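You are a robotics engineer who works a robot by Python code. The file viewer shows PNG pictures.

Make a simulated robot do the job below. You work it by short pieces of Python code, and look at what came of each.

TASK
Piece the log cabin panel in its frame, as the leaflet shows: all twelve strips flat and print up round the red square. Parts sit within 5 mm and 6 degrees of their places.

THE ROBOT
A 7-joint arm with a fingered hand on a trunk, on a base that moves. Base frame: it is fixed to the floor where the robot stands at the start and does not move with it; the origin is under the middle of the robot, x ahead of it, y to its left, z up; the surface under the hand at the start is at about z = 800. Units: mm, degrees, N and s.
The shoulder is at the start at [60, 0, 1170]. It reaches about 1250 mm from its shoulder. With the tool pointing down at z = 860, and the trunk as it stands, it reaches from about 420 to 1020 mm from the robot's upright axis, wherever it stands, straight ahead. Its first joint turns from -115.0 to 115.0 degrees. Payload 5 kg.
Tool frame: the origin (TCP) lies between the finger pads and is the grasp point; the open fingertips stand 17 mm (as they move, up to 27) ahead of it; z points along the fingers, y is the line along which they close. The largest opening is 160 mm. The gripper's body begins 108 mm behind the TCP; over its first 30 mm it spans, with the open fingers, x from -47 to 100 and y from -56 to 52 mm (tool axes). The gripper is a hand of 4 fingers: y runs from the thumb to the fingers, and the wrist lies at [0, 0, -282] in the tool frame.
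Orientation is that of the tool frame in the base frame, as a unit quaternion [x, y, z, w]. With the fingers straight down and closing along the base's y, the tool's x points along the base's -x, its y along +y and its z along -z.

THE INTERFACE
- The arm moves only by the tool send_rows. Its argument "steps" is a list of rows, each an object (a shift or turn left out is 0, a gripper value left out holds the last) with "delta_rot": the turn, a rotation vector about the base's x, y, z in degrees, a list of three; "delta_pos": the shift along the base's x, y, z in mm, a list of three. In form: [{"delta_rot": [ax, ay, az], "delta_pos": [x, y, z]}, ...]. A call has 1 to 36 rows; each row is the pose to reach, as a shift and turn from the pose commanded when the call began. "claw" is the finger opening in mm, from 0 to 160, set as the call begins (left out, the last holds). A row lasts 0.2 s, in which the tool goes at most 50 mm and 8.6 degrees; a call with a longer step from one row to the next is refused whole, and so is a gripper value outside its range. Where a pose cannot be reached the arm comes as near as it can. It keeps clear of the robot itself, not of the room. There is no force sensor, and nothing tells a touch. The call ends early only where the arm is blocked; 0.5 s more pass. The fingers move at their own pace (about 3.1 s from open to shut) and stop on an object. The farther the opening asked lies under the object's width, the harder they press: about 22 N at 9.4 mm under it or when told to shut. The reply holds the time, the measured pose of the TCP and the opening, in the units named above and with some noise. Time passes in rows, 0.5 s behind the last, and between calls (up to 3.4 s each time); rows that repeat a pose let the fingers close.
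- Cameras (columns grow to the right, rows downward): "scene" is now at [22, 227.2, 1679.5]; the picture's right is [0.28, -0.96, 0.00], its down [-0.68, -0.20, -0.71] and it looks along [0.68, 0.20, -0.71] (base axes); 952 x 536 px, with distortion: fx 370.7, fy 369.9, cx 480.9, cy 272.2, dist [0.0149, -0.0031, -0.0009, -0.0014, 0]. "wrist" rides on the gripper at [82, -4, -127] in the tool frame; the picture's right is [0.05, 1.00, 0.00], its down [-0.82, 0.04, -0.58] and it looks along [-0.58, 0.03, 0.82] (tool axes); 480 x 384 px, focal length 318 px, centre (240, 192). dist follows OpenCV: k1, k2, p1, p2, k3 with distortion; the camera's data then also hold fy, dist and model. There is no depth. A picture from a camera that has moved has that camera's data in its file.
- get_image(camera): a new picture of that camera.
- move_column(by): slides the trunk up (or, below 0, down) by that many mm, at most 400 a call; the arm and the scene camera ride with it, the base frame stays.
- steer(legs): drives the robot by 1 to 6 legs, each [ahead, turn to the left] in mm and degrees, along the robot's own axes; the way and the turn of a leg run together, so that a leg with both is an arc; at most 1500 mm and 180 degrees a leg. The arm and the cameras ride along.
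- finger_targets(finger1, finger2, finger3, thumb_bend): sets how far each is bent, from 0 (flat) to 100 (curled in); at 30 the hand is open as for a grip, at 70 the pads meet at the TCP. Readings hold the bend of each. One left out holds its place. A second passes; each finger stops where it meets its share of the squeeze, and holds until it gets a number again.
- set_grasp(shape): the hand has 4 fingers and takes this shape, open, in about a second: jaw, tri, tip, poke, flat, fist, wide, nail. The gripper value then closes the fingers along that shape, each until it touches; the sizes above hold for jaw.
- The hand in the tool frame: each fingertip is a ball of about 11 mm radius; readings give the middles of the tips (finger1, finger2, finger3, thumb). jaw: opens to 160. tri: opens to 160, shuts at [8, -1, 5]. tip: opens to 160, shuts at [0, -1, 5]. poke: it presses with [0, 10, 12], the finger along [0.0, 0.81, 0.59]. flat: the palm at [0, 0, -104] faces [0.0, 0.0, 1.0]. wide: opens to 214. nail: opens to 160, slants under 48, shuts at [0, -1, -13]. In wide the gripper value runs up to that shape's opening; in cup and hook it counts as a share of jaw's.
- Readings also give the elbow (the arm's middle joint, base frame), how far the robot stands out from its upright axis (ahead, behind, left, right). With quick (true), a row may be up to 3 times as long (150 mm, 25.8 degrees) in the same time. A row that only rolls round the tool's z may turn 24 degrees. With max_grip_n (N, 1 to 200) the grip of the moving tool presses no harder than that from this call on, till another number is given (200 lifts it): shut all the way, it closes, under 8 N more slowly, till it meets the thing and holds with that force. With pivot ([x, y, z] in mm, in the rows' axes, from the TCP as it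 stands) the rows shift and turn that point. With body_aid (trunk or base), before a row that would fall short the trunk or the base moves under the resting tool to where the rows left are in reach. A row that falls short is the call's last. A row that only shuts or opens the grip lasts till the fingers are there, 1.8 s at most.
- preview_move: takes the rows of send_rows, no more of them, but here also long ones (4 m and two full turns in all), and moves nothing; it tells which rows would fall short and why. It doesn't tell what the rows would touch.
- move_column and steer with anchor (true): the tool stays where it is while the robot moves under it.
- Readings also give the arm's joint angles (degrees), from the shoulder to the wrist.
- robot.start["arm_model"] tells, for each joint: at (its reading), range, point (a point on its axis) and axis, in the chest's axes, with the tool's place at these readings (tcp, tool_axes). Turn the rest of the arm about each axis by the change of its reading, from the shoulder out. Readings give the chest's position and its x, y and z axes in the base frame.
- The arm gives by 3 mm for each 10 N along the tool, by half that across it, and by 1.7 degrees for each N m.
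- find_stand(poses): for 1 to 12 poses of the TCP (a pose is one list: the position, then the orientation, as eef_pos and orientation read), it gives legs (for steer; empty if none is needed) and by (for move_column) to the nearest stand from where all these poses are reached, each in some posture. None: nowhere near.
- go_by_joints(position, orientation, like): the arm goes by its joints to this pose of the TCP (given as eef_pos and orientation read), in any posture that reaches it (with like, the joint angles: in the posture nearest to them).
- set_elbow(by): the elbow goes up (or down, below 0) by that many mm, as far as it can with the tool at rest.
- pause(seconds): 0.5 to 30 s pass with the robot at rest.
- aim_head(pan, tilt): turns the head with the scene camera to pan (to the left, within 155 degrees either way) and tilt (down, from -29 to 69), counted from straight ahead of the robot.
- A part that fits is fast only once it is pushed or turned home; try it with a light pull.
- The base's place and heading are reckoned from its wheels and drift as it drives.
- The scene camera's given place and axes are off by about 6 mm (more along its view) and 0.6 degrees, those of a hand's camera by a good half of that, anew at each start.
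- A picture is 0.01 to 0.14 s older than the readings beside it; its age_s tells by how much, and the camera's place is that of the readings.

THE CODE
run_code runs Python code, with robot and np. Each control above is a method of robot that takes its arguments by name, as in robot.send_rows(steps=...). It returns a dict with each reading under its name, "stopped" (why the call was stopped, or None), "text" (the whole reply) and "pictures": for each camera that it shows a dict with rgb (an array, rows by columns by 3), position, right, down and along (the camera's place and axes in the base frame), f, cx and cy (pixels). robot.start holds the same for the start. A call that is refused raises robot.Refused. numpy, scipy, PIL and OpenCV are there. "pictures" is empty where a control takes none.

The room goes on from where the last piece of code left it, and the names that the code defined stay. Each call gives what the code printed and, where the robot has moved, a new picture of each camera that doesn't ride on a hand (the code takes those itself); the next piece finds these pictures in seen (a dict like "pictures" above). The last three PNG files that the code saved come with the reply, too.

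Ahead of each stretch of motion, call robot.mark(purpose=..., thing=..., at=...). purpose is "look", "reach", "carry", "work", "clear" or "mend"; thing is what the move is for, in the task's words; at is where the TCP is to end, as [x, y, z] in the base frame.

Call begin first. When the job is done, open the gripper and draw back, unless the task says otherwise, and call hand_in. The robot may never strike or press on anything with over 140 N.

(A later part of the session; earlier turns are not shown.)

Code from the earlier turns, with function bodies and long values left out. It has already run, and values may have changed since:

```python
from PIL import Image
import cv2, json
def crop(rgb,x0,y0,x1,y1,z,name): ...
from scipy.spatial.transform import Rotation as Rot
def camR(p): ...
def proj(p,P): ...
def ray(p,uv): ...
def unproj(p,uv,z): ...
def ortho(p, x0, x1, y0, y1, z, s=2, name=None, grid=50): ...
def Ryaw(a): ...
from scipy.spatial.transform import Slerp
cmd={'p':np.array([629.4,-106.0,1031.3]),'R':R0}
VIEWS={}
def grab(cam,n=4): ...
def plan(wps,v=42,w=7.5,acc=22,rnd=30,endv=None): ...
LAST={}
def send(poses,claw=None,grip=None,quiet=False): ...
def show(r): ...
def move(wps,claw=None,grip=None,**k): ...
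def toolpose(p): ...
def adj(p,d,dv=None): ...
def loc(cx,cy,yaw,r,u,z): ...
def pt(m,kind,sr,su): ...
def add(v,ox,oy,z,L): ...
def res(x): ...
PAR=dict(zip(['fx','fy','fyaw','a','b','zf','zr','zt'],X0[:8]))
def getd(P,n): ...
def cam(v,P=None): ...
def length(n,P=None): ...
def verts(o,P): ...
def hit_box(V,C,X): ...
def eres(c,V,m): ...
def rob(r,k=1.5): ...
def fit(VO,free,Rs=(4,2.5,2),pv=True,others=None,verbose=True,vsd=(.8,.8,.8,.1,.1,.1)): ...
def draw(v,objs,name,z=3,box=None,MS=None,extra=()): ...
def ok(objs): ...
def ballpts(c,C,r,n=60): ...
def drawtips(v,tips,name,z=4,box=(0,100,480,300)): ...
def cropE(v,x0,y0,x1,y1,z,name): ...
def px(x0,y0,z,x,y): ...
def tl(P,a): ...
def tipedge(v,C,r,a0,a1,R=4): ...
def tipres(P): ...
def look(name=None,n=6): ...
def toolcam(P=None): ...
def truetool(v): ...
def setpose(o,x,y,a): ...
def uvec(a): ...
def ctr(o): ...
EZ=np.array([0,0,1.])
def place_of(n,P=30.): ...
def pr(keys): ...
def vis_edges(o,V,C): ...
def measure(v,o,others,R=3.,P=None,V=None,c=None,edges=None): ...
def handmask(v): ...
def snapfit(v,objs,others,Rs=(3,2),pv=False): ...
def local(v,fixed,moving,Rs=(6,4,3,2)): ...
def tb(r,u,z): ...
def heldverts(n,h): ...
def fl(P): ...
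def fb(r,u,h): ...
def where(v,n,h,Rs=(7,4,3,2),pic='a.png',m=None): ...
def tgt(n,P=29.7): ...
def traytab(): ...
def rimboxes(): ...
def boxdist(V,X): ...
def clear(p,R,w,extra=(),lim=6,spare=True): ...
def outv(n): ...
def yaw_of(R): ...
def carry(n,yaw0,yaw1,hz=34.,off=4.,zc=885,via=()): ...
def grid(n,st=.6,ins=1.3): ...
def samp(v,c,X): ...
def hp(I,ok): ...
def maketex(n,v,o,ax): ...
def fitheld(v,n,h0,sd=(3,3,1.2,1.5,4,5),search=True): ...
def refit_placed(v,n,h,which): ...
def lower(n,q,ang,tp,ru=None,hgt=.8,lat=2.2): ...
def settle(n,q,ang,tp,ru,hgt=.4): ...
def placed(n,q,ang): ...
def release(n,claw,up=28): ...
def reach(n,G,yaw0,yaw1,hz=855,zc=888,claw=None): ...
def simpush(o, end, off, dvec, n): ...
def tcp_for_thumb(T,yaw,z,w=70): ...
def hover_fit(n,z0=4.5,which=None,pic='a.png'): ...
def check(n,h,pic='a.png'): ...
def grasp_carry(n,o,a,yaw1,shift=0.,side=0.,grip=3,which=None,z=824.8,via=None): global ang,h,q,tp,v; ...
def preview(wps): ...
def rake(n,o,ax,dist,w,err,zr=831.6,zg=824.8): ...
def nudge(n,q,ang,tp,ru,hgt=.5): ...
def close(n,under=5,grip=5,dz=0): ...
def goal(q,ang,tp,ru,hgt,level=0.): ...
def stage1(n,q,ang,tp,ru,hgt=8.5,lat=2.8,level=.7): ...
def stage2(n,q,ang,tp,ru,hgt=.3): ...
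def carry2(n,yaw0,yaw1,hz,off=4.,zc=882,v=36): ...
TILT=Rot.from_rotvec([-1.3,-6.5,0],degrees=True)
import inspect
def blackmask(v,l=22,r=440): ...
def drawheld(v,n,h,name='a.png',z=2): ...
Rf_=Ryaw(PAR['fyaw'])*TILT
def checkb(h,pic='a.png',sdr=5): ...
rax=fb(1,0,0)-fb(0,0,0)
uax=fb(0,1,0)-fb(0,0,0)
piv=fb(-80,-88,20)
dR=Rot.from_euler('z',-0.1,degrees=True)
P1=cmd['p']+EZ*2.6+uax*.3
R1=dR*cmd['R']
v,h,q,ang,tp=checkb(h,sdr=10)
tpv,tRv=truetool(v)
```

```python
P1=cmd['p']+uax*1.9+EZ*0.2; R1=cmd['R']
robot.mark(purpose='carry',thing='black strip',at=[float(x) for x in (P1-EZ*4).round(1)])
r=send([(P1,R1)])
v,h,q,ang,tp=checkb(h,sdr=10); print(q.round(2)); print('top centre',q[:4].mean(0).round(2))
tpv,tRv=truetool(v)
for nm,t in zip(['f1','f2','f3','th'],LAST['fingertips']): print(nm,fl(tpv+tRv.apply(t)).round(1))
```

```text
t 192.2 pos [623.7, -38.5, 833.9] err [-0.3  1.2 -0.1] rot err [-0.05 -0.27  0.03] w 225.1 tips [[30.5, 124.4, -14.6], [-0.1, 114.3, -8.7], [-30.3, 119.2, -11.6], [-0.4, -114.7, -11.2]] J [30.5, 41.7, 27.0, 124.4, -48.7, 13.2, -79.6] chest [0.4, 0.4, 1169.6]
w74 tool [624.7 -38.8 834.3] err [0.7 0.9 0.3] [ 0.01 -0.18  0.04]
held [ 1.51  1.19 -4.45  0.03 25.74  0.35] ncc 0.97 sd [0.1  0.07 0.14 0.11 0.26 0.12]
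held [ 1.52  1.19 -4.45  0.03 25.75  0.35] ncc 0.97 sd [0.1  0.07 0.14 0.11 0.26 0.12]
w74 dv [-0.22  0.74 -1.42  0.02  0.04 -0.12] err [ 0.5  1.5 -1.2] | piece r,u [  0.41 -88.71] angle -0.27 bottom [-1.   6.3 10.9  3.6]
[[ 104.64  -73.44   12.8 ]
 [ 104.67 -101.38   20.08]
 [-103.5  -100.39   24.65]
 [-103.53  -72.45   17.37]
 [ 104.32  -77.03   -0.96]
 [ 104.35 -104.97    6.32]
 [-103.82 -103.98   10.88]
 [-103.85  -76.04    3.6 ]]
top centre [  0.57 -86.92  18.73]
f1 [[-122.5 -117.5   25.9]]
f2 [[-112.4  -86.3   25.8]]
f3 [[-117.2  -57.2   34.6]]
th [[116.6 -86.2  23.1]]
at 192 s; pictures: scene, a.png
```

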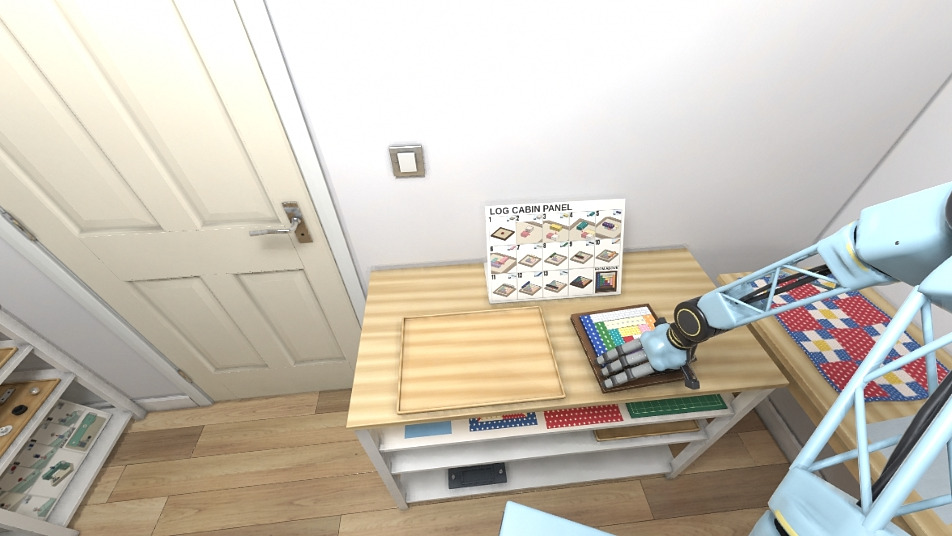

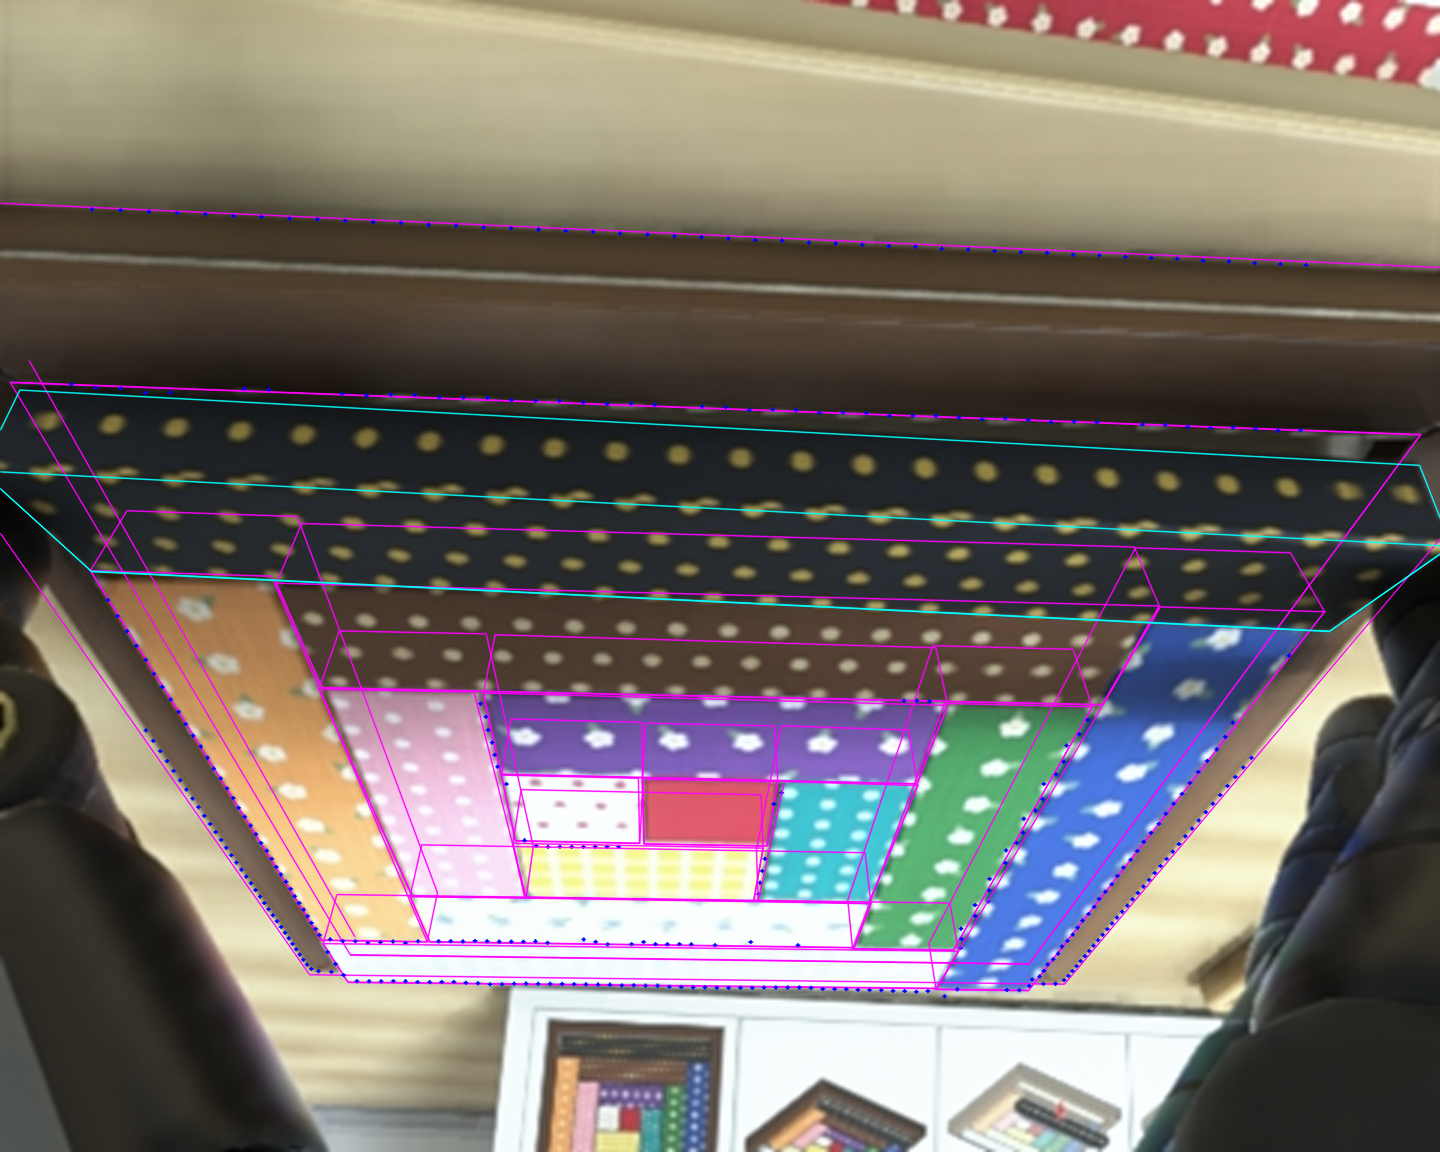

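```python
P0=cmd['p'].copy(); R0=cmd['R']
rows=[(P0-EZ*2.4,R0),(P0-EZ*4.8+uax*.2,R0),(P0-EZ*6.2+uax*1.0,Rot.from_euler('z',0.3,degrees=True)*R0)]
r=send(rows)
v,h,q,ang,tp=checkb(h+[-1,0,-2,.7,0,-.3],sdr=10); print(q.round(2)); print('top centre',q[:4].mean(0).round(2))
tpv,tRv=truetool(v)
for nm,t in zip(['f1','f2','f3','th'],LAST['fingertips']): print(nm,fl(tpv+tRv.apply(t)).round(1))
```

```text
t 193.1 pos [626.0, -39.5, 829.4] err [ 1.1 -0.2  1.6] rot err [-0.05 -0.29 -0.13] w 222.2 tips [[30.8, 119.8, -10.8], [-0.1, 114.3, -8.7], [-29.9, 123.7, -13.6], [-0.1, -114.7, -11.7]] J [29.6, 42.0, 26.1, 124.2, -49.2, 12.6, -79.2] chest [0.3, 0.3, 1169.6]
w75 tool [624.4 -39.1 830.1] err [-0.5  0.2  2.3] [-0.16 -0.38 -0.11]
held [ 2.07  1.32 -6.56  0.87 25.63  0.32] ncc 0.97 sd [0.1  0.07 0.13 0.1  0.27 0.12]
held [ 2.07  1.32 -6.56  0.86 25.63  0.32] ncc 0.97 sd [0.1  0.07 0.13 0.1  0.27 0.12]
w75 dv [-0.76  1.06 -1.13 -0.02 -0.   -0.1 ] err [-1.2  1.   1.1] | piece r,u [  0.13 -90.32] angle -0.05 bottom [-0.8  6.3  6.8 -0.4]
[[ 104.27  -74.66   12.95]
 [ 104.26 -102.63   20.11]
 [-103.97 -102.45   20.59]
 [-103.96  -74.48   13.42]
 [ 104.23  -78.19   -0.84]
 [ 104.22 -106.16    6.33]
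 [-104.   -105.98    6.8 ]
 [-103.99  -78.01   -0.36]]
top centre [  0.15 -88.56  16.77]
f1 [[-118.2 -118.1   17.4]]
f2 [[-112.8  -87.3   21.2]]
f3 [[-122.1  -59.1   32. ]]
th [[116.2 -86.9  20.2]]
at 193 s; pictures: scene, a.png
```

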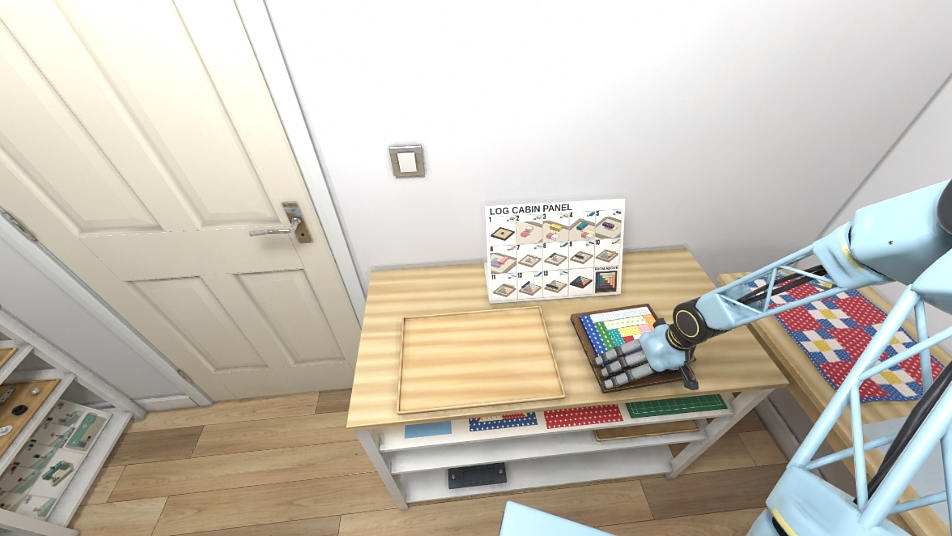

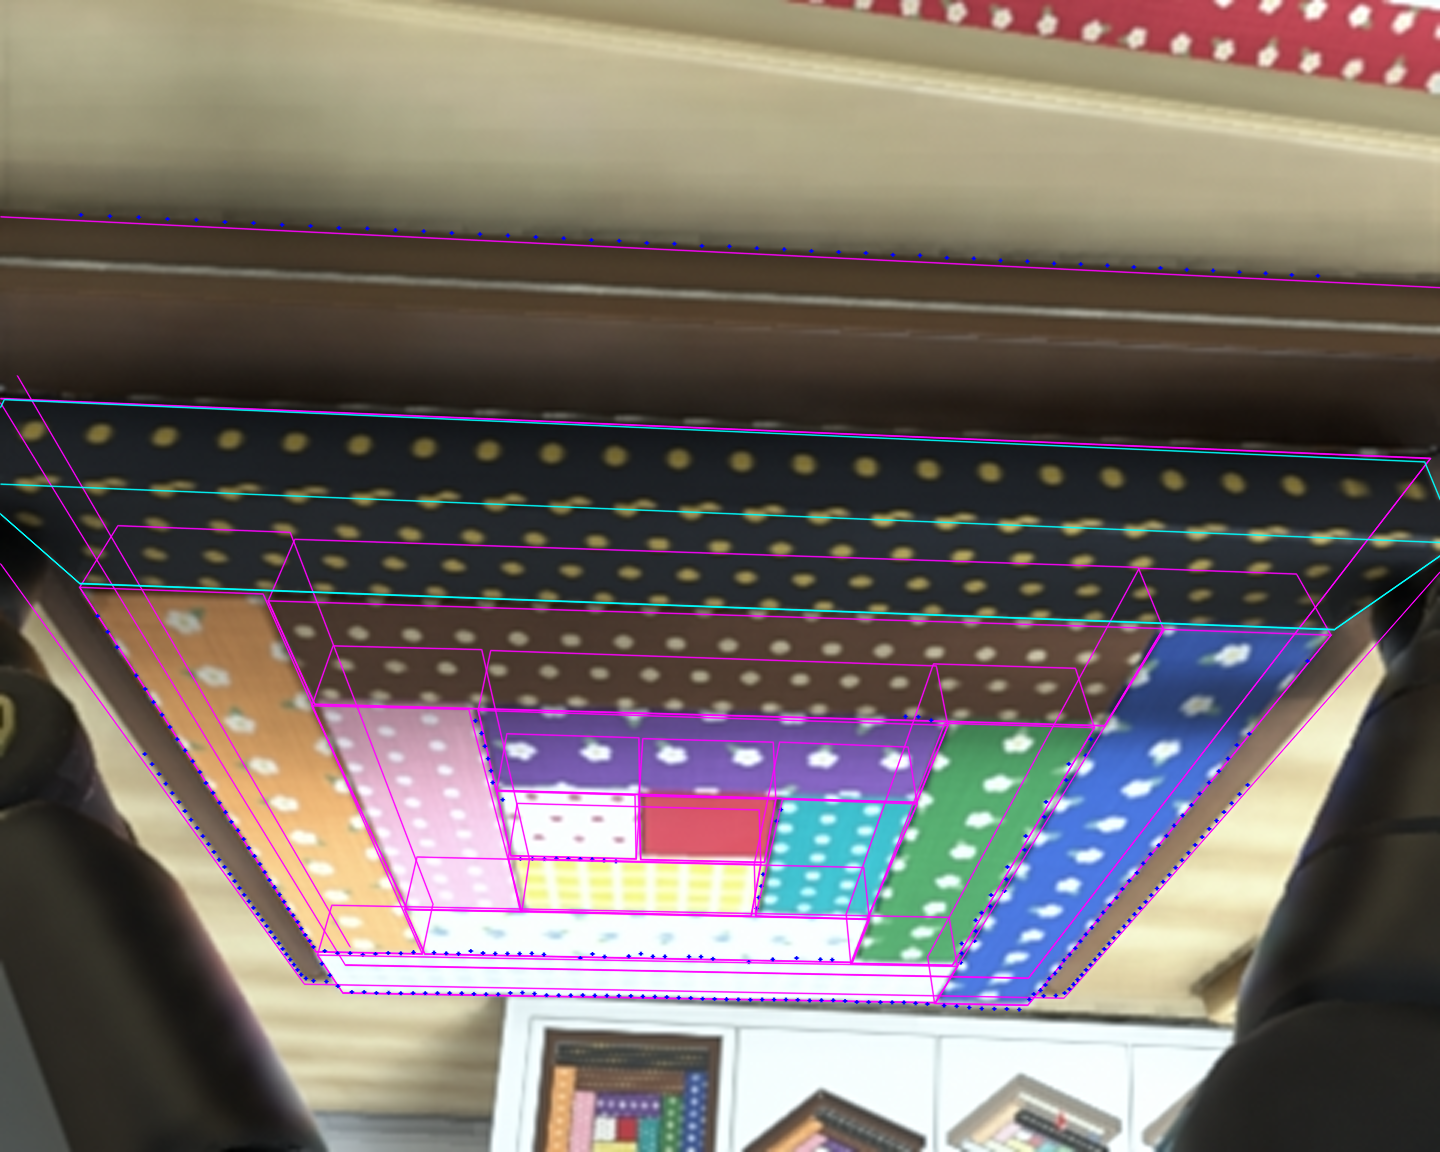

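```python
im=VIEWS[v]['rgb']; g=np.clip((im/255.)**0.5*255*1.15,0,255)
A=cv2.resize(g[110:260,0:150].astype(np.uint8),None,fx=5,fy=5,interpolation=cv2.INTER_CUBIC)
B=cv2.resize(g[120:270,330:480].astype(np.uint8),None,fx=5,fy=5,interpolation=cv2.INTER_CUBIC)
Image.fromarray(np.hstack([A,B])).save('b.png')
```

```text
at 193 s; pictures: b.png
```

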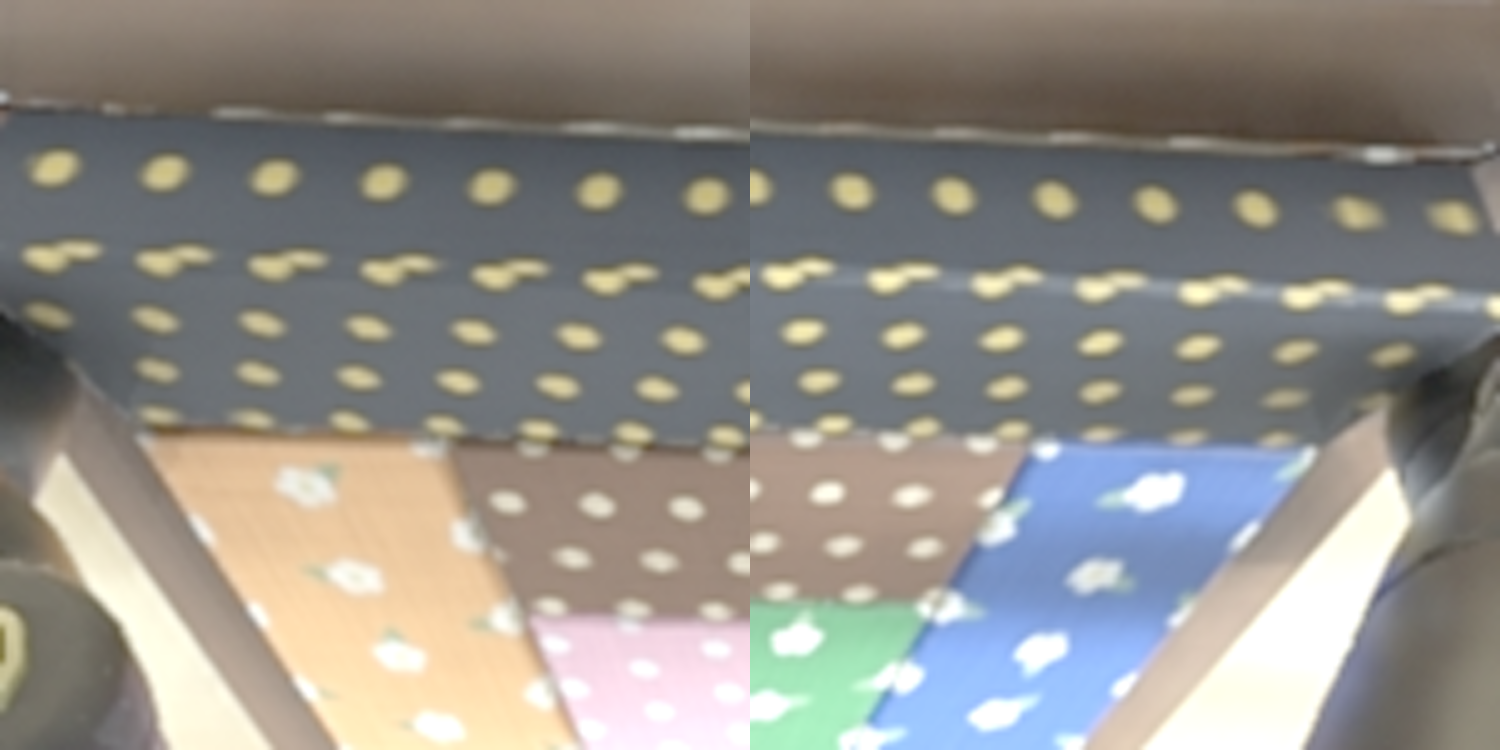

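```python
robot.mark(purpose='clear',thing='black strip',at=[float(x) for x in cmd['p'].round(1)])
r=robot.set_grasp(shape='wide'); LAST.clear(); LAST.update(r); show(r)
v=look(); crop(VIEWS[v]['rgb'],0,0,480,384,3,'a.png')
```

```text
t 194.0 pos [625.4, -37.6, 829.1] err [0.5 1.7 1.3] rot err [ 0.15 -0.11 -0.25] w 201.1 tips [[29.7, 117.7, -9.4], [-0.3, 117.6, -10.9], [-30.1, 122.2, -13.1], [-0.2, -118.0, -13.2]] J [30.1, 42.3, 26.6, 124.1, -49.0, 12.9, -79.5] chest [0.4, 0.3, 1169.6]
w76 tool [625.3 -38.3 829.7] err [0.4 1.  2. ] [ 0.21  0.04 -0.21]
at 194 s; pictures: scene, a.png
```

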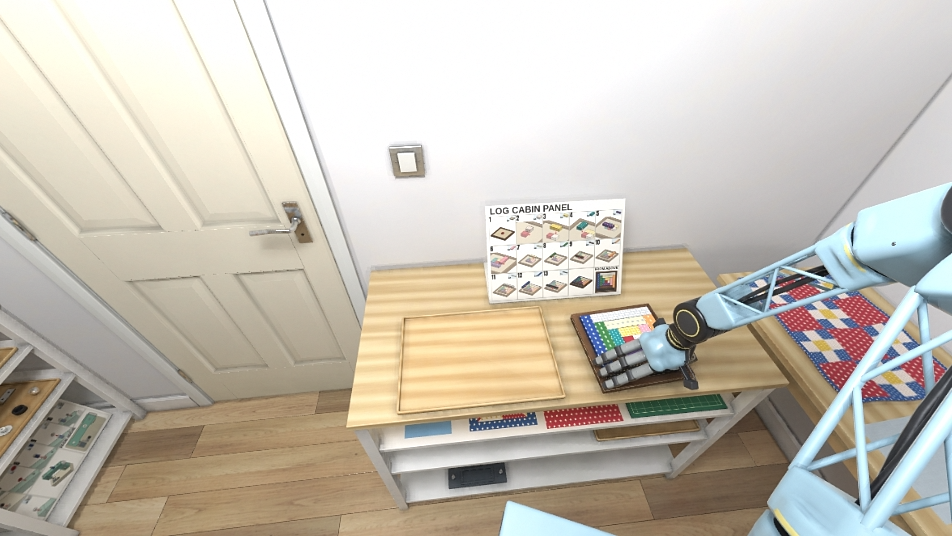

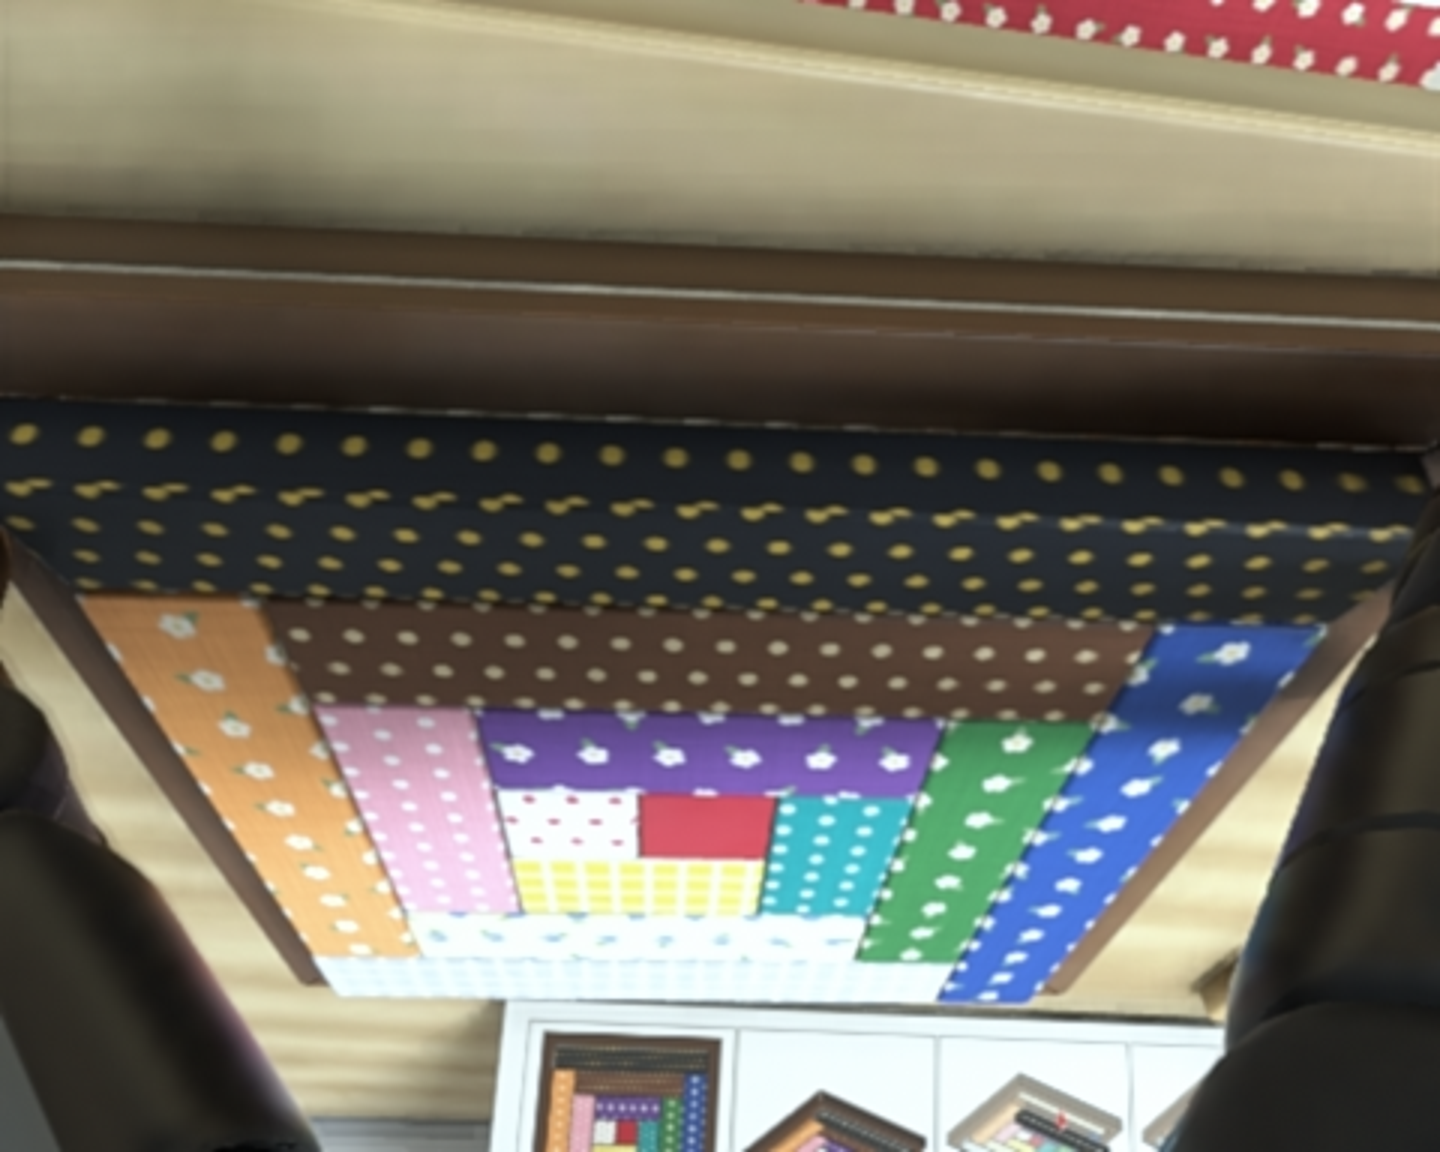

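```python
blackmask(v,6,462); VIEWS[v]['mask'][200:,440:]=True; VIEWS[v]['mask'][260:,405:]=True; VIEWS[v]['mask'][215:,:45]=True
h,_=fitheld(v,'black',h,sd=(2,2,2,1,10,2),search=False); h,_=fitheld(v,'black',h,sd=(2,2,2,1,10,2),search=False)
q,ang,tp,tR=where(v,'black',h,Rs=(5,4,3,2)); print(q.round(2))
for nm,t in zip(['f1','f2','f3','th'],LAST['fingertips']): print(nm,fl(tp+tR.apply(t)).round(1))
print(LAST['bend'])
```

```text
held [ 2.58  0.99 -7.06  1.44 25.57  0.31] ncc 0.97 sd [0.1  0.07 0.13 0.1  0.27 0.11]
held [ 2.58  0.99 -7.06  1.44 25.57  0.31] ncc 0.97 sd [0.1  0.07 0.13 0.1  0.27 0.11]
w76 dv [-1.11  1.22 -1.4  -0.04 -0.08 -0.15] err [-0.4  1.9  0.6] | piece r,u [  0.07 -89.87] angle -0.18 bottom [-0.8  6.4  6.6 -0.6]
[[ 104.23  -74.44   13.01]
 [ 104.15 -102.4    20.22]
 [-104.08 -101.76   20.35]
 [-104.    -73.8    13.14]
 [ 104.21  -77.99   -0.77]
 [ 104.13 -105.95    6.44]
 [-104.1  -105.31    6.57]
 [-104.02  -77.35   -0.64]]
f1 [[-116.6 -115.3   16.7]]
f2 [[-116.4  -86.2   24. ]]
f3 [[-120.8  -57.4   32. ]]
th [[119.2 -86.4  20.2]]
[6.0, 8.0, 4.0, 0.0]
at 194 s; pictures: a.png
```

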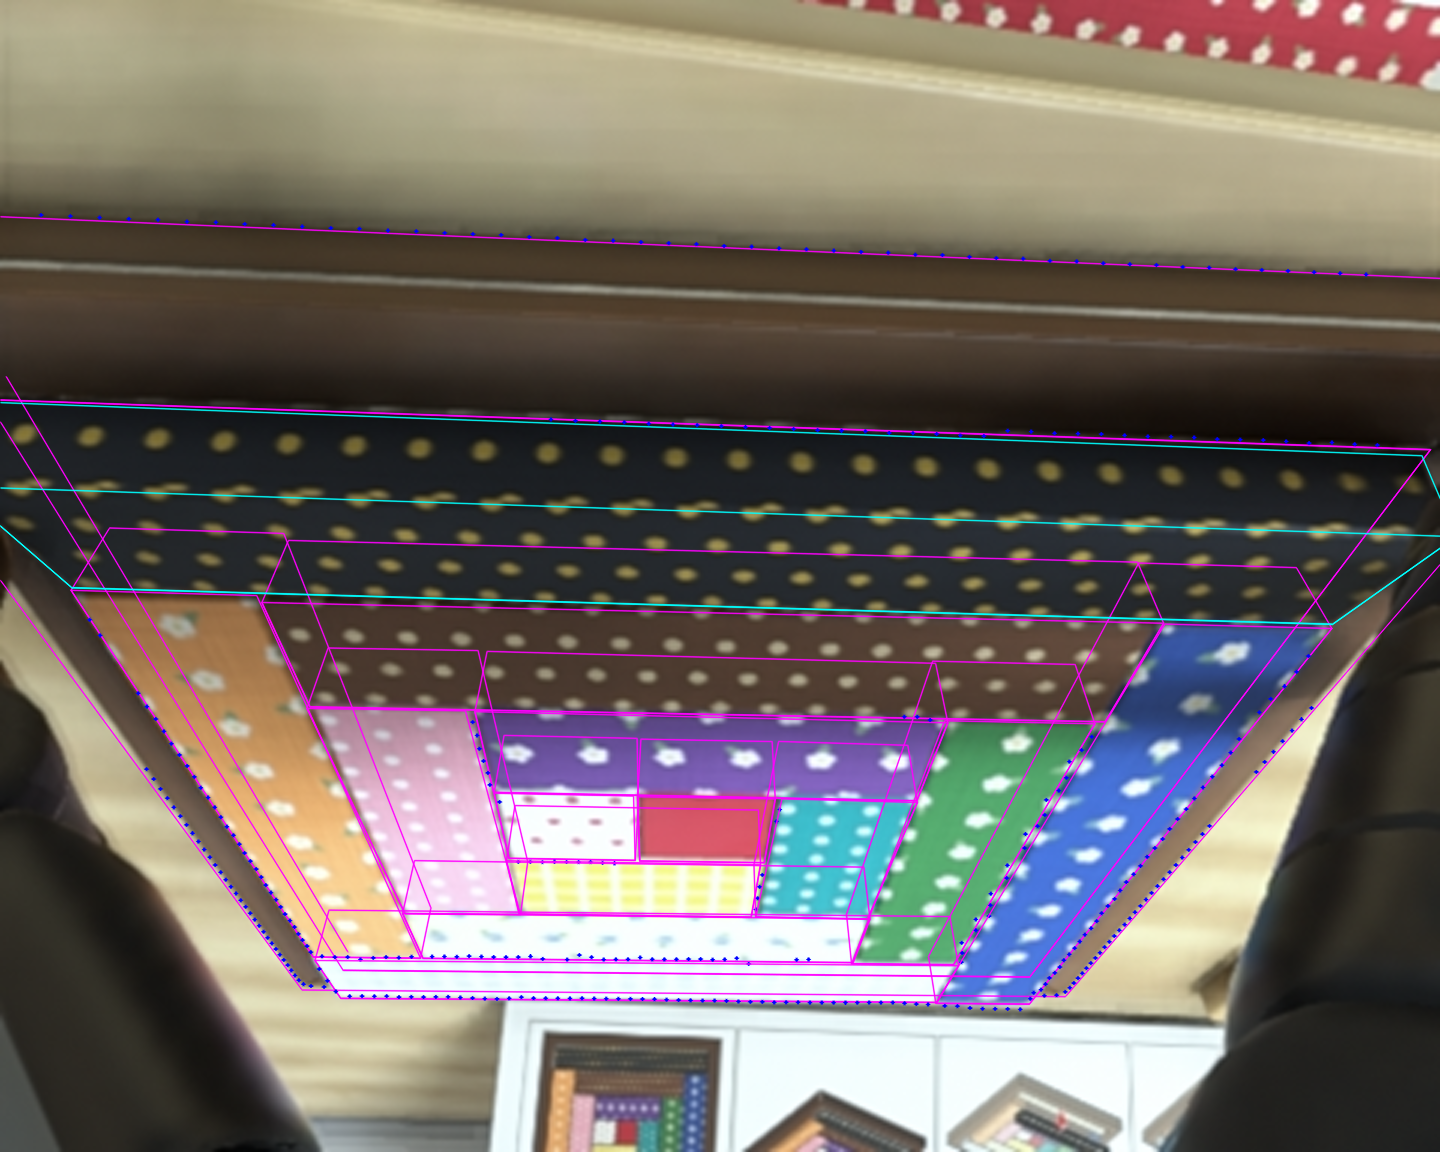

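```python
F2c=np.array([0,115.5,-9.5]); THc=np.array([0,-115.8,-12.2]); MID=(F2c+THc)/2
def handR(T,px=-0.55,yaw=-0.1): return Ryaw(PAR['fyaw']+yaw)*Rot.from_rotvec([px,0,0],degrees=True)*Rot.from_rotvec([0,-T,0],degrees=True)
Rn=handR(2.0); Pn=fb(0.9,-85.0,19.1)-Rn.apply(MID)
for nm,t in (('f1',[29.3,112.9,-8.5]),('f2',F2c),('f3',[-30.7,113.7,-9.4]),('th',THc)): print(nm,fl(Pn+Rn.apply(t)).round(1))
Pc=Pn-np.array([-0.3,1.3,0.0]); print('shift',(Pc-cmd['p']).round(1),(Rn*cmd['R'].inv()).as_rotvec(degrees=True).round(2))
robot.mark(purpose='mend',thing='black strip',at=[float(x) for x in Pc.round(1)])
r=move([(Pc,Rn)],v=14,w=3.5,acc=10)
def viewb(h):
    v=look(); blackmask(v,6,462); VIEWS[v]['mask'][200:,440:]=True; VIEWS[v]['mask'][260:,405:]=True; VIEWS[v]['mask'][215:,:45]=True
    h,_=fitheld(v,'black',h,sd=(2,2,2,1,10,2),search=False); h,_=fitheld(v,'black',h,sd=(2,2,2,1,10,2),search=False)
    q,ang,tp,tR=where(v,'black',h,Rs=(6,4,3,2)); print(q.round(2)); print('top centre',q[:4].mean(0).round(2),'roll',np.degrees(np.arcsin((q[[1,2],2].mean()-q[[0,3],2].mean())/PAR['W'])).round(1))
    for nm,t in zip(['f1','f2','f3','th'],LAST['fingertips']): print(nm,fl(tp+tR.apply(t)).round(1))
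    return v,h,q,ang,tp,tR
def hpred(h,tp0,tR0,tp1,tR1):
    return np.r_[tR1.inv().apply(tR0.apply(h[:3])+tp0-tp1),(tR1.inv()*tR0*Rot.from_rotvec(h[3:],degrees=True)).as_rotvec(degrees=True)]
v,h,q,ang,tp,tR=viewb(hpred(h,tp,tR,Pn,Rn))
```

```text
f1 [[ -88.5 -160.    13.9]]
f2 [[-103.1 -135.6   21.6]]
f3 [[-114.4 -107.8   28.3]]
th [[104.9 -34.4  16.6]]
shift [ 0.3  2.5 -1.1] [ 1.7  -1.22 25.58]
t 196.5 pos [626.8, -37.4, 826.8] err [ 1.6 -0.6  0.1] rot err [ 0.02 -0.26 -0.52] w 213.5 tips [[29.1, 118.9, -10.4], [-0.1, 119.4, -11.8], [-29.8, 117.3, -10.2], [0.0, -120.6, -16.5]] J [44.0, 49.3, 41.3, 121.7, -53.8, 21.6, -105.3] chest [0.3, 0.7, 1170.7]
w77 tool [625.1 -36.6 827.6] err [-0.   0.1  0.8] [ 0.07 -0.24 -0.53]
held [ 1.37  3.81 -9.39  1.39 27.09 25.83] ncc 0.95 sd [0.12 0.07 0.18 0.1  0.25 0.1 ]
held [ 1.37  3.81 -9.39  1.39 27.1  25.83] ncc 0.95 sd [0.12 0.07 0.17 0.1  0.25 0.1 ]
w77 dv [ 0.57 -2.08 -1.81 -0.16 -0.17  0.04] err [ 0.8 -2.2 -1.1] | piece r,u [  1.29 -90.1 ] angle 0.04 bottom [-0.6  6.7  5.8 -1.5]
[[ 105.38  -74.25   13.19]
 [ 105.37 -102.18   20.49]
 [-102.85 -102.34   19.61]
 [-102.84  -74.41   12.31]
 [ 105.44  -77.85   -0.58]
 [ 105.43 -105.78    6.73]
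 [-102.79 -105.94    5.85]
 [-102.78  -78.01   -1.46]]
top centre [  1.26 -88.3   16.4 ] roll 14.7
f1 [[ -90.8 -162.6   14.1]]
f2 [[-103.3 -137.4   22.1]]
f3 [[-113.9 -110.    27.3]]
th [[113.7 -34.7  20.4]]
at 196 s; pictures: scene, a.png
```

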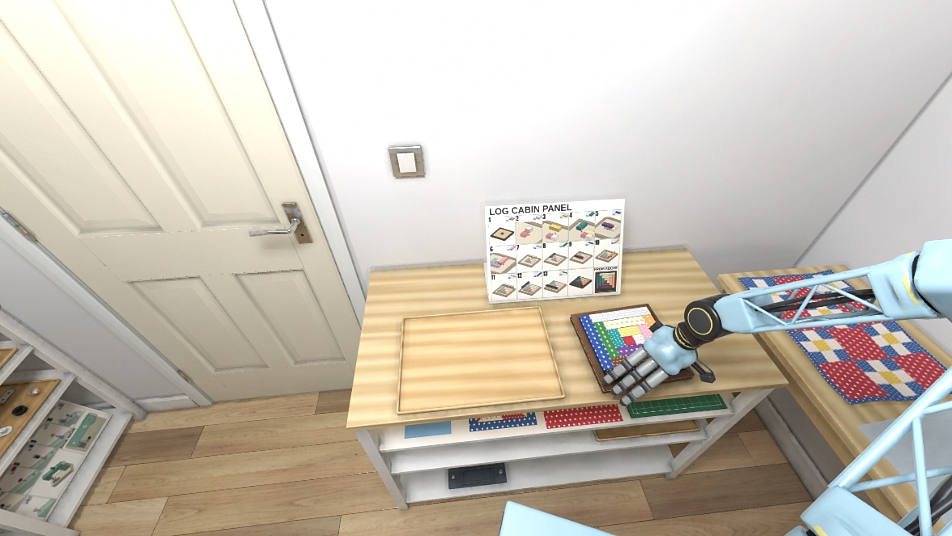

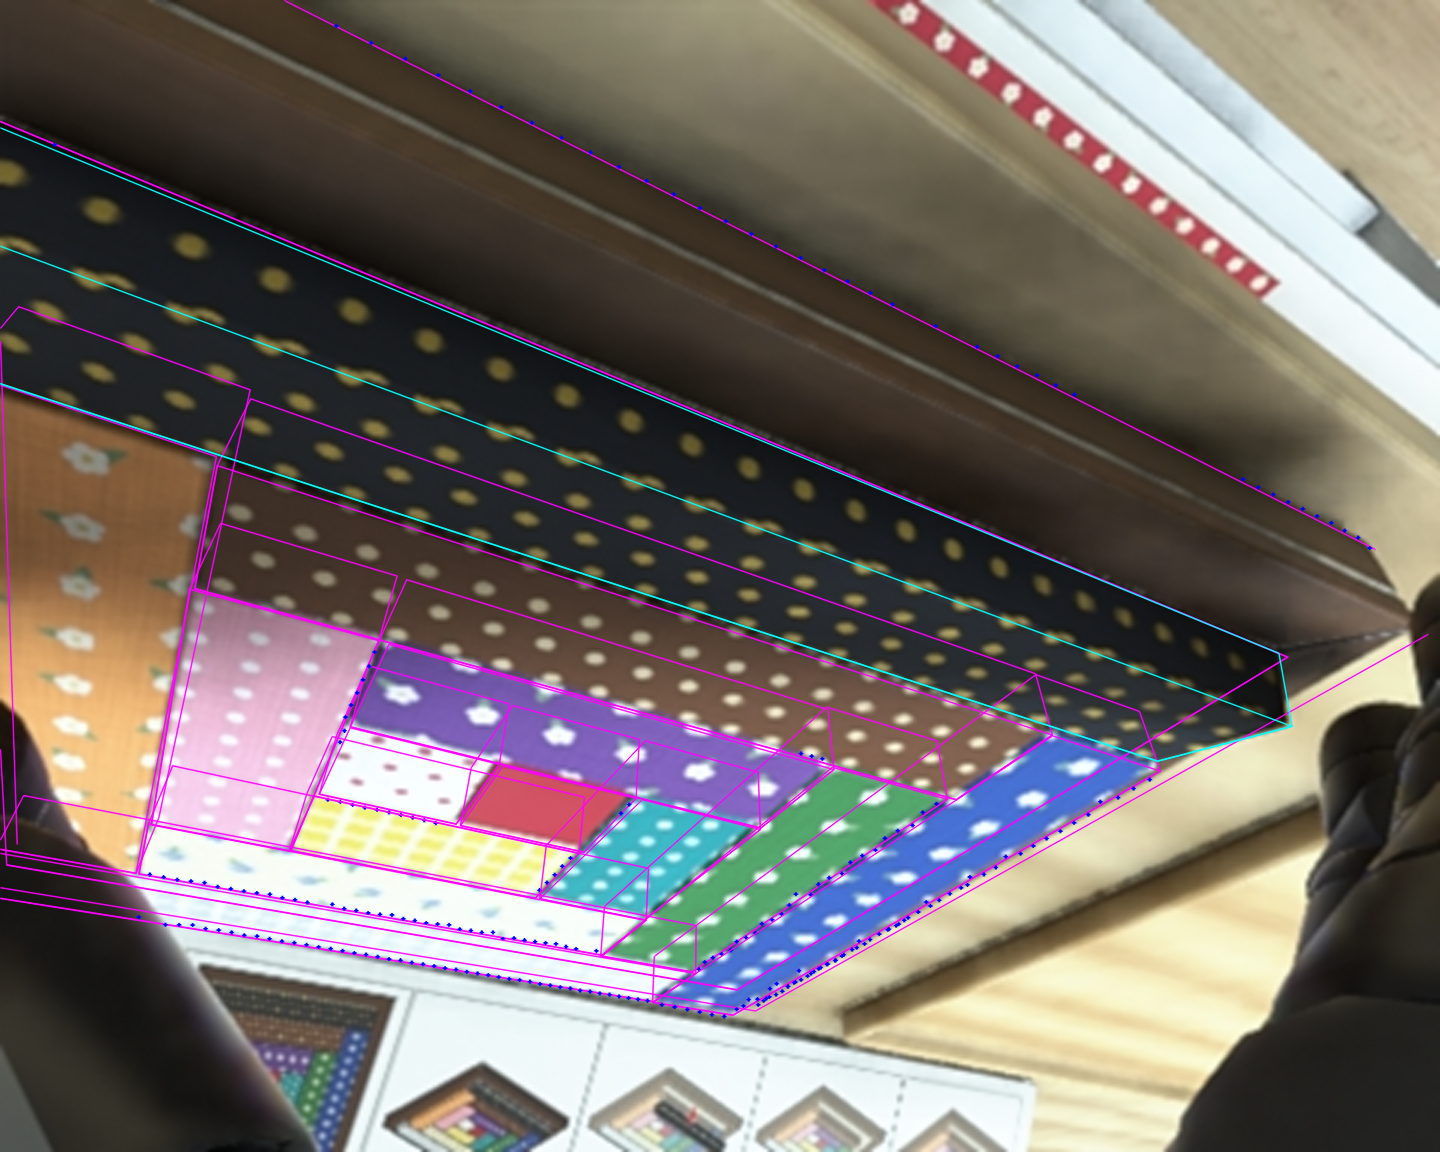

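```python
R0=Rot.from_quat([0,1,0,0]); print((Ryaw(PAR['fyaw'])*TILT*Rf_.inv()).magnitude())
import dis
names=set()
for k,f in list(globals().items()):
    if inspect.isfunction(f):
        def walk(c):
            for i in dis.get_instructions(c):
                if i.opname=='LOAD_GLOBAL': names.add(i.argval)
            for cc in c.co_consts:
                if inspect.iscode(cc): walk(cc)
        walk(f.__code__)
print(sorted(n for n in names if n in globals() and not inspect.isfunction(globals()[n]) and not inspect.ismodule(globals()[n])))
Rn=handR(2.0); Pn=fb(0.9,-85.0,19.1)-Rn.apply(MID)
for nm,t in (('f1',[29.3,112.9,-8.5]),('f2',F2c),('f3',[-30.7,113.7,-9.4]),('th',THc)): print(nm,fl(Pn+Rn.apply(t)).round(1))
print('shift',(Pn-cmd['p']).round(1),(Rn*cmd['R'].inv()).as_rotvec(degrees=True).round(2))
```

```text
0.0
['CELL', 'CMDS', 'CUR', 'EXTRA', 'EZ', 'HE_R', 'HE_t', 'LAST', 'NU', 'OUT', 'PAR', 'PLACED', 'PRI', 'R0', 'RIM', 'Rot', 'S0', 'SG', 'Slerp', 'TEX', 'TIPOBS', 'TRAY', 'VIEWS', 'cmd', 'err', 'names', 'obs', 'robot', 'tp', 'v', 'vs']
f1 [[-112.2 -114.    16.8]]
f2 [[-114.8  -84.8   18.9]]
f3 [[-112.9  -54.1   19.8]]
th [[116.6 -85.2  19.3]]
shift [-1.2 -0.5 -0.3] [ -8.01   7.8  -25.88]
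at 196 s; pictures: none, as the robot has not moved
```

```python
Pc=Pn-np.array([-0.3,1.0,0.0]); Ra=cmd['R']; Pa=cmd['p'].copy(); sl=Slerp([0,1],Rot.concatenate([Ra,Rn]))
robot.mark(purpose='mend',thing='black strip',at=[float(x) for x in Pc.round(1)])
rows=[(Pa+(Pc-Pa)*s+EZ*dz,sl(s)) for s,dz in ((.1,2.5),(.32,4),(.58,4.3),(.82,3.8),(.97,2.2),(1,0))]
r=send(rows)
hw=hpred(h,tp,tR,Pn,Rn); hw[1]=0.9
v,h,q,ang,tp,tR=viewb(hw)
```

```text
t 198.1 pos [623.5, -39.2, 825.6] err [-0.8 -0.9 -0.8] rot err [ 0.1  -0.22  0.07] w 213.5 tips [[29.1, 118.9, -10.4], [-0.1, 119.4, -11.8], [-29.8, 117.3, -10.2], [0.7, -120.1, -16.2]] J [30.3, 45.0, 31.1, 119.3, -48.4, 26.7, -78.4] chest [0.7, -0.1, 1168.9]
w78 tool [625.6 -38.5 826.5] err [ 1.3 -0.2  0. ] [ 0.01 -0.3  -0.04]
held [ 5.06  2.01 -9.84  0.74 16.75  0.81] ncc 0.98 sd [0.1  0.08 0.12 0.11 0.34 0.11]
held [ 5.06  2.01 -9.84  0.74 16.75  0.81] ncc 0.98 sd [0.1  0.08 0.12 0.11 0.34 0.11]
w78 dv [-0.15 -1.23 -2.09  0.27 -0.07  0.03] err [ 1.2 -0.8 -1.8] | piece r,u [  0.99 -91.3 ] angle -0.83 bottom [-0.9  6.2  5.6 -1.6]
[[ 105.31  -77.05   12.89]
 [ 104.88 -105.03   20.03]
 [-103.32 -102.02   19.37]
 [-102.89  -74.05   12.24]
 [ 105.3   -80.57   -0.89]
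 [ 104.88 -108.54    6.24]
 [-103.32 -105.54    5.58]
 [-102.9   -77.56   -1.55]]
top centre [  1.   -89.54  16.13] roll 14.3
f1 [[-115.9 -113.4   17. ]]
f2 [[-116.3  -84.3   19.6]]
f3 [[-114.2  -54.5   19.3]]
th [[123.2 -85.7  21.3]]
at 198 s; pictures: scene, a.png
```

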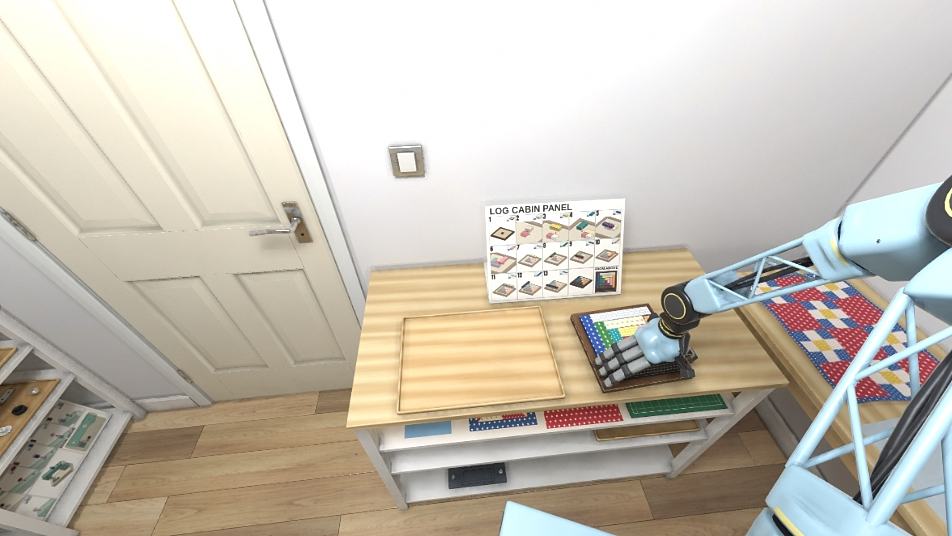

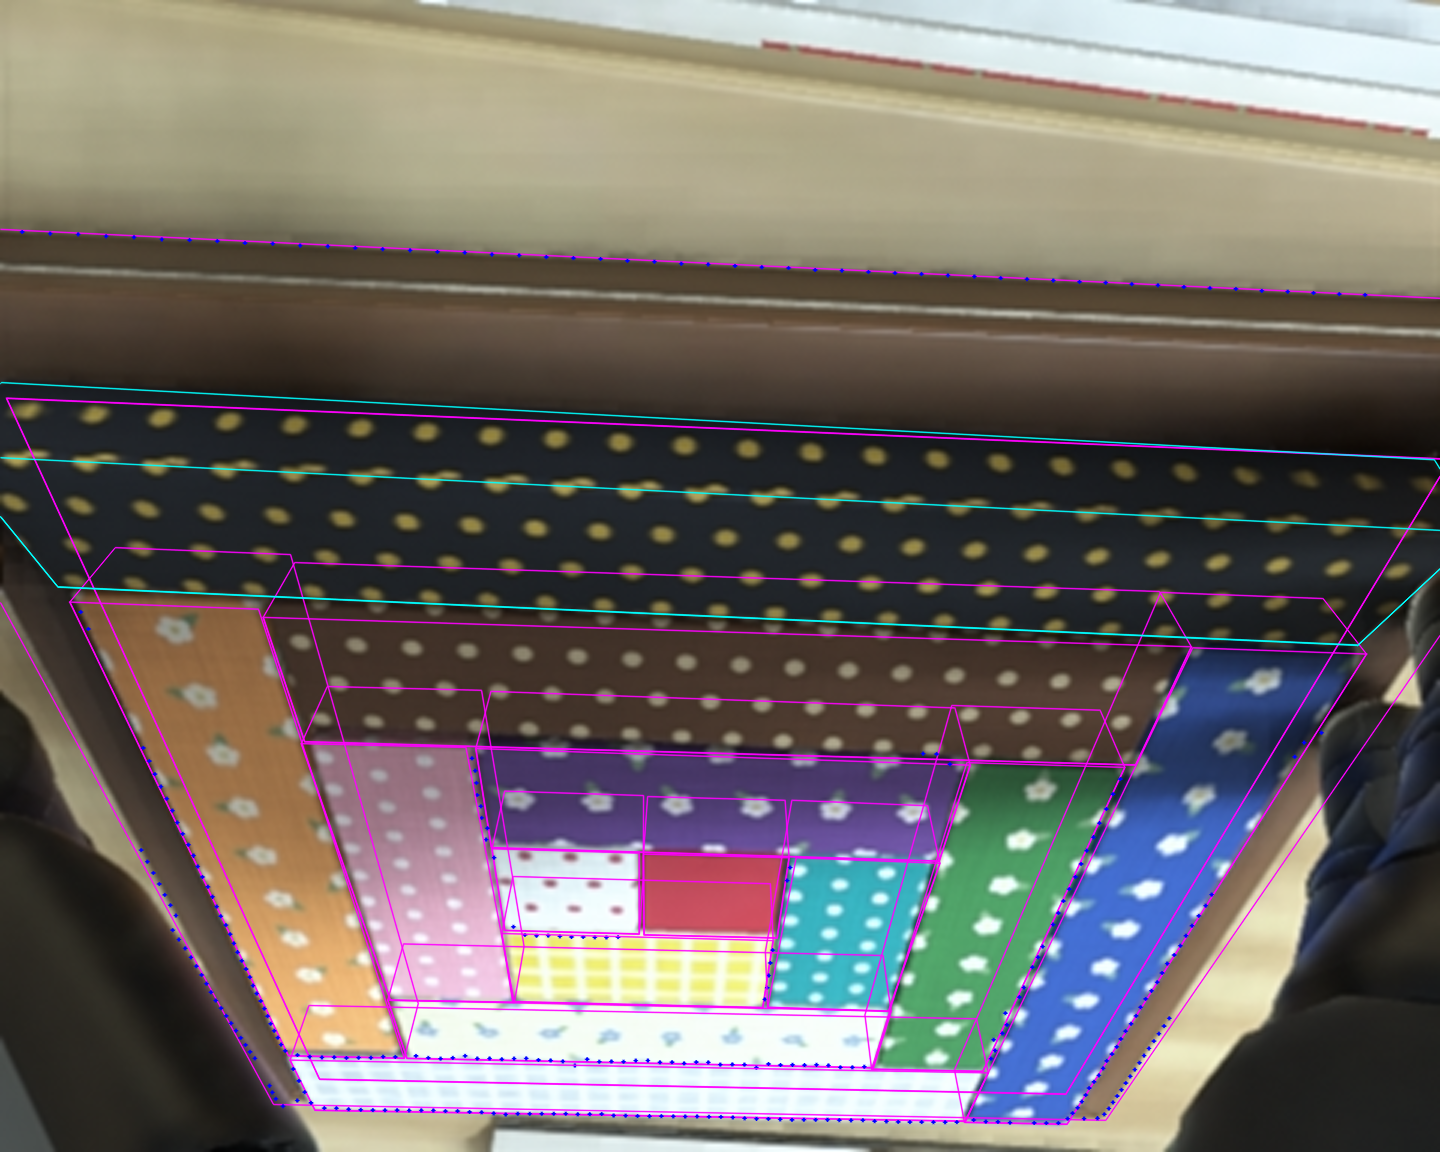

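```python
Pg=cmd['p']-rax*1.0+EZ*1.0
r=send([(Pg,cmd['R']),(Pg,cmd['R'])],claw=length('black')-7,grip=6); print(r['bend'])
v,h,q,ang,tp,tR=viewb(h+[0,-1,0.7,0,0,0])
refit_placed(v,'black',h,['orange@f','brown@f','blue@f','pale@f'])
```

```text
t 198.9 pos [624.3, -37.1, 826.6] err [ 0.5  0.3 -0.8] rot err [ 0.1  -0.22  0.07] w 208.4 tips [[30.3, 112.9, -8.6], [-0.3, 115.8, -10.7], [-30.1, 113.7, -9.5], [0.2, -114.7, -11.8]] J [30.3, 44.9, 31.2, 119.3, -48.4, 26.8, -78.5] chest [0.6, -0.3, 1168.9]
[13.0, 10.0, 12.0, 0.0]
w79 tool [624.7 -38.3 828.1] err [ 0.8 -0.9  0.6] [ 0.08 -0.31  0.1 ]
held [ 5.39  1.28 -8.76  0.55 16.95  0.86] ncc 0.97 sd [0.1  0.08 0.13 0.11 0.35 0.1 ]
held [ 5.39  1.28 -8.76  0.55 16.95  0.86] ncc 0.97 sd [0.1  0.08 0.13 0.11 0.35 0.1 ]
w79 dv [-0.09  1.47 -2.49  0.09 -0.1  -0.12] err [ 1.   0.6 -1.7] | piece r,u [ -0.69 -91.14] angle -0.91 bottom [-1.1  6.1  5.7 -1.5]
[[ 103.65  -77.03   12.68]
 [ 103.2  -104.98   19.92]
 [-105.   -101.68   19.52]
 [-104.54  -73.74   12.28]
 [ 103.62  -80.6    -1.09]
 [ 103.17 -108.55    6.15]
 [-105.03 -105.25    5.74]
 [-104.57  -77.3    -1.49]]
top centre [ -0.67 -89.36  16.1 ] roll 14.5
f1 [[-112.4 -114.    15.9]]
f2 [[-115.2  -83.5   19.3]]
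f3 [[-113.   -53.7   19.4]]
th [[115.3 -84.5  18.3]]
   orange@f [89.02 -1.18] -0.33
   brown@f [  0.01 -59.73] 0.72
   blue@f [-88.58  14.86] 0.52
   pale@f [14.58 89.77] -0.47
at 199 s; pictures: scene, a.png
```

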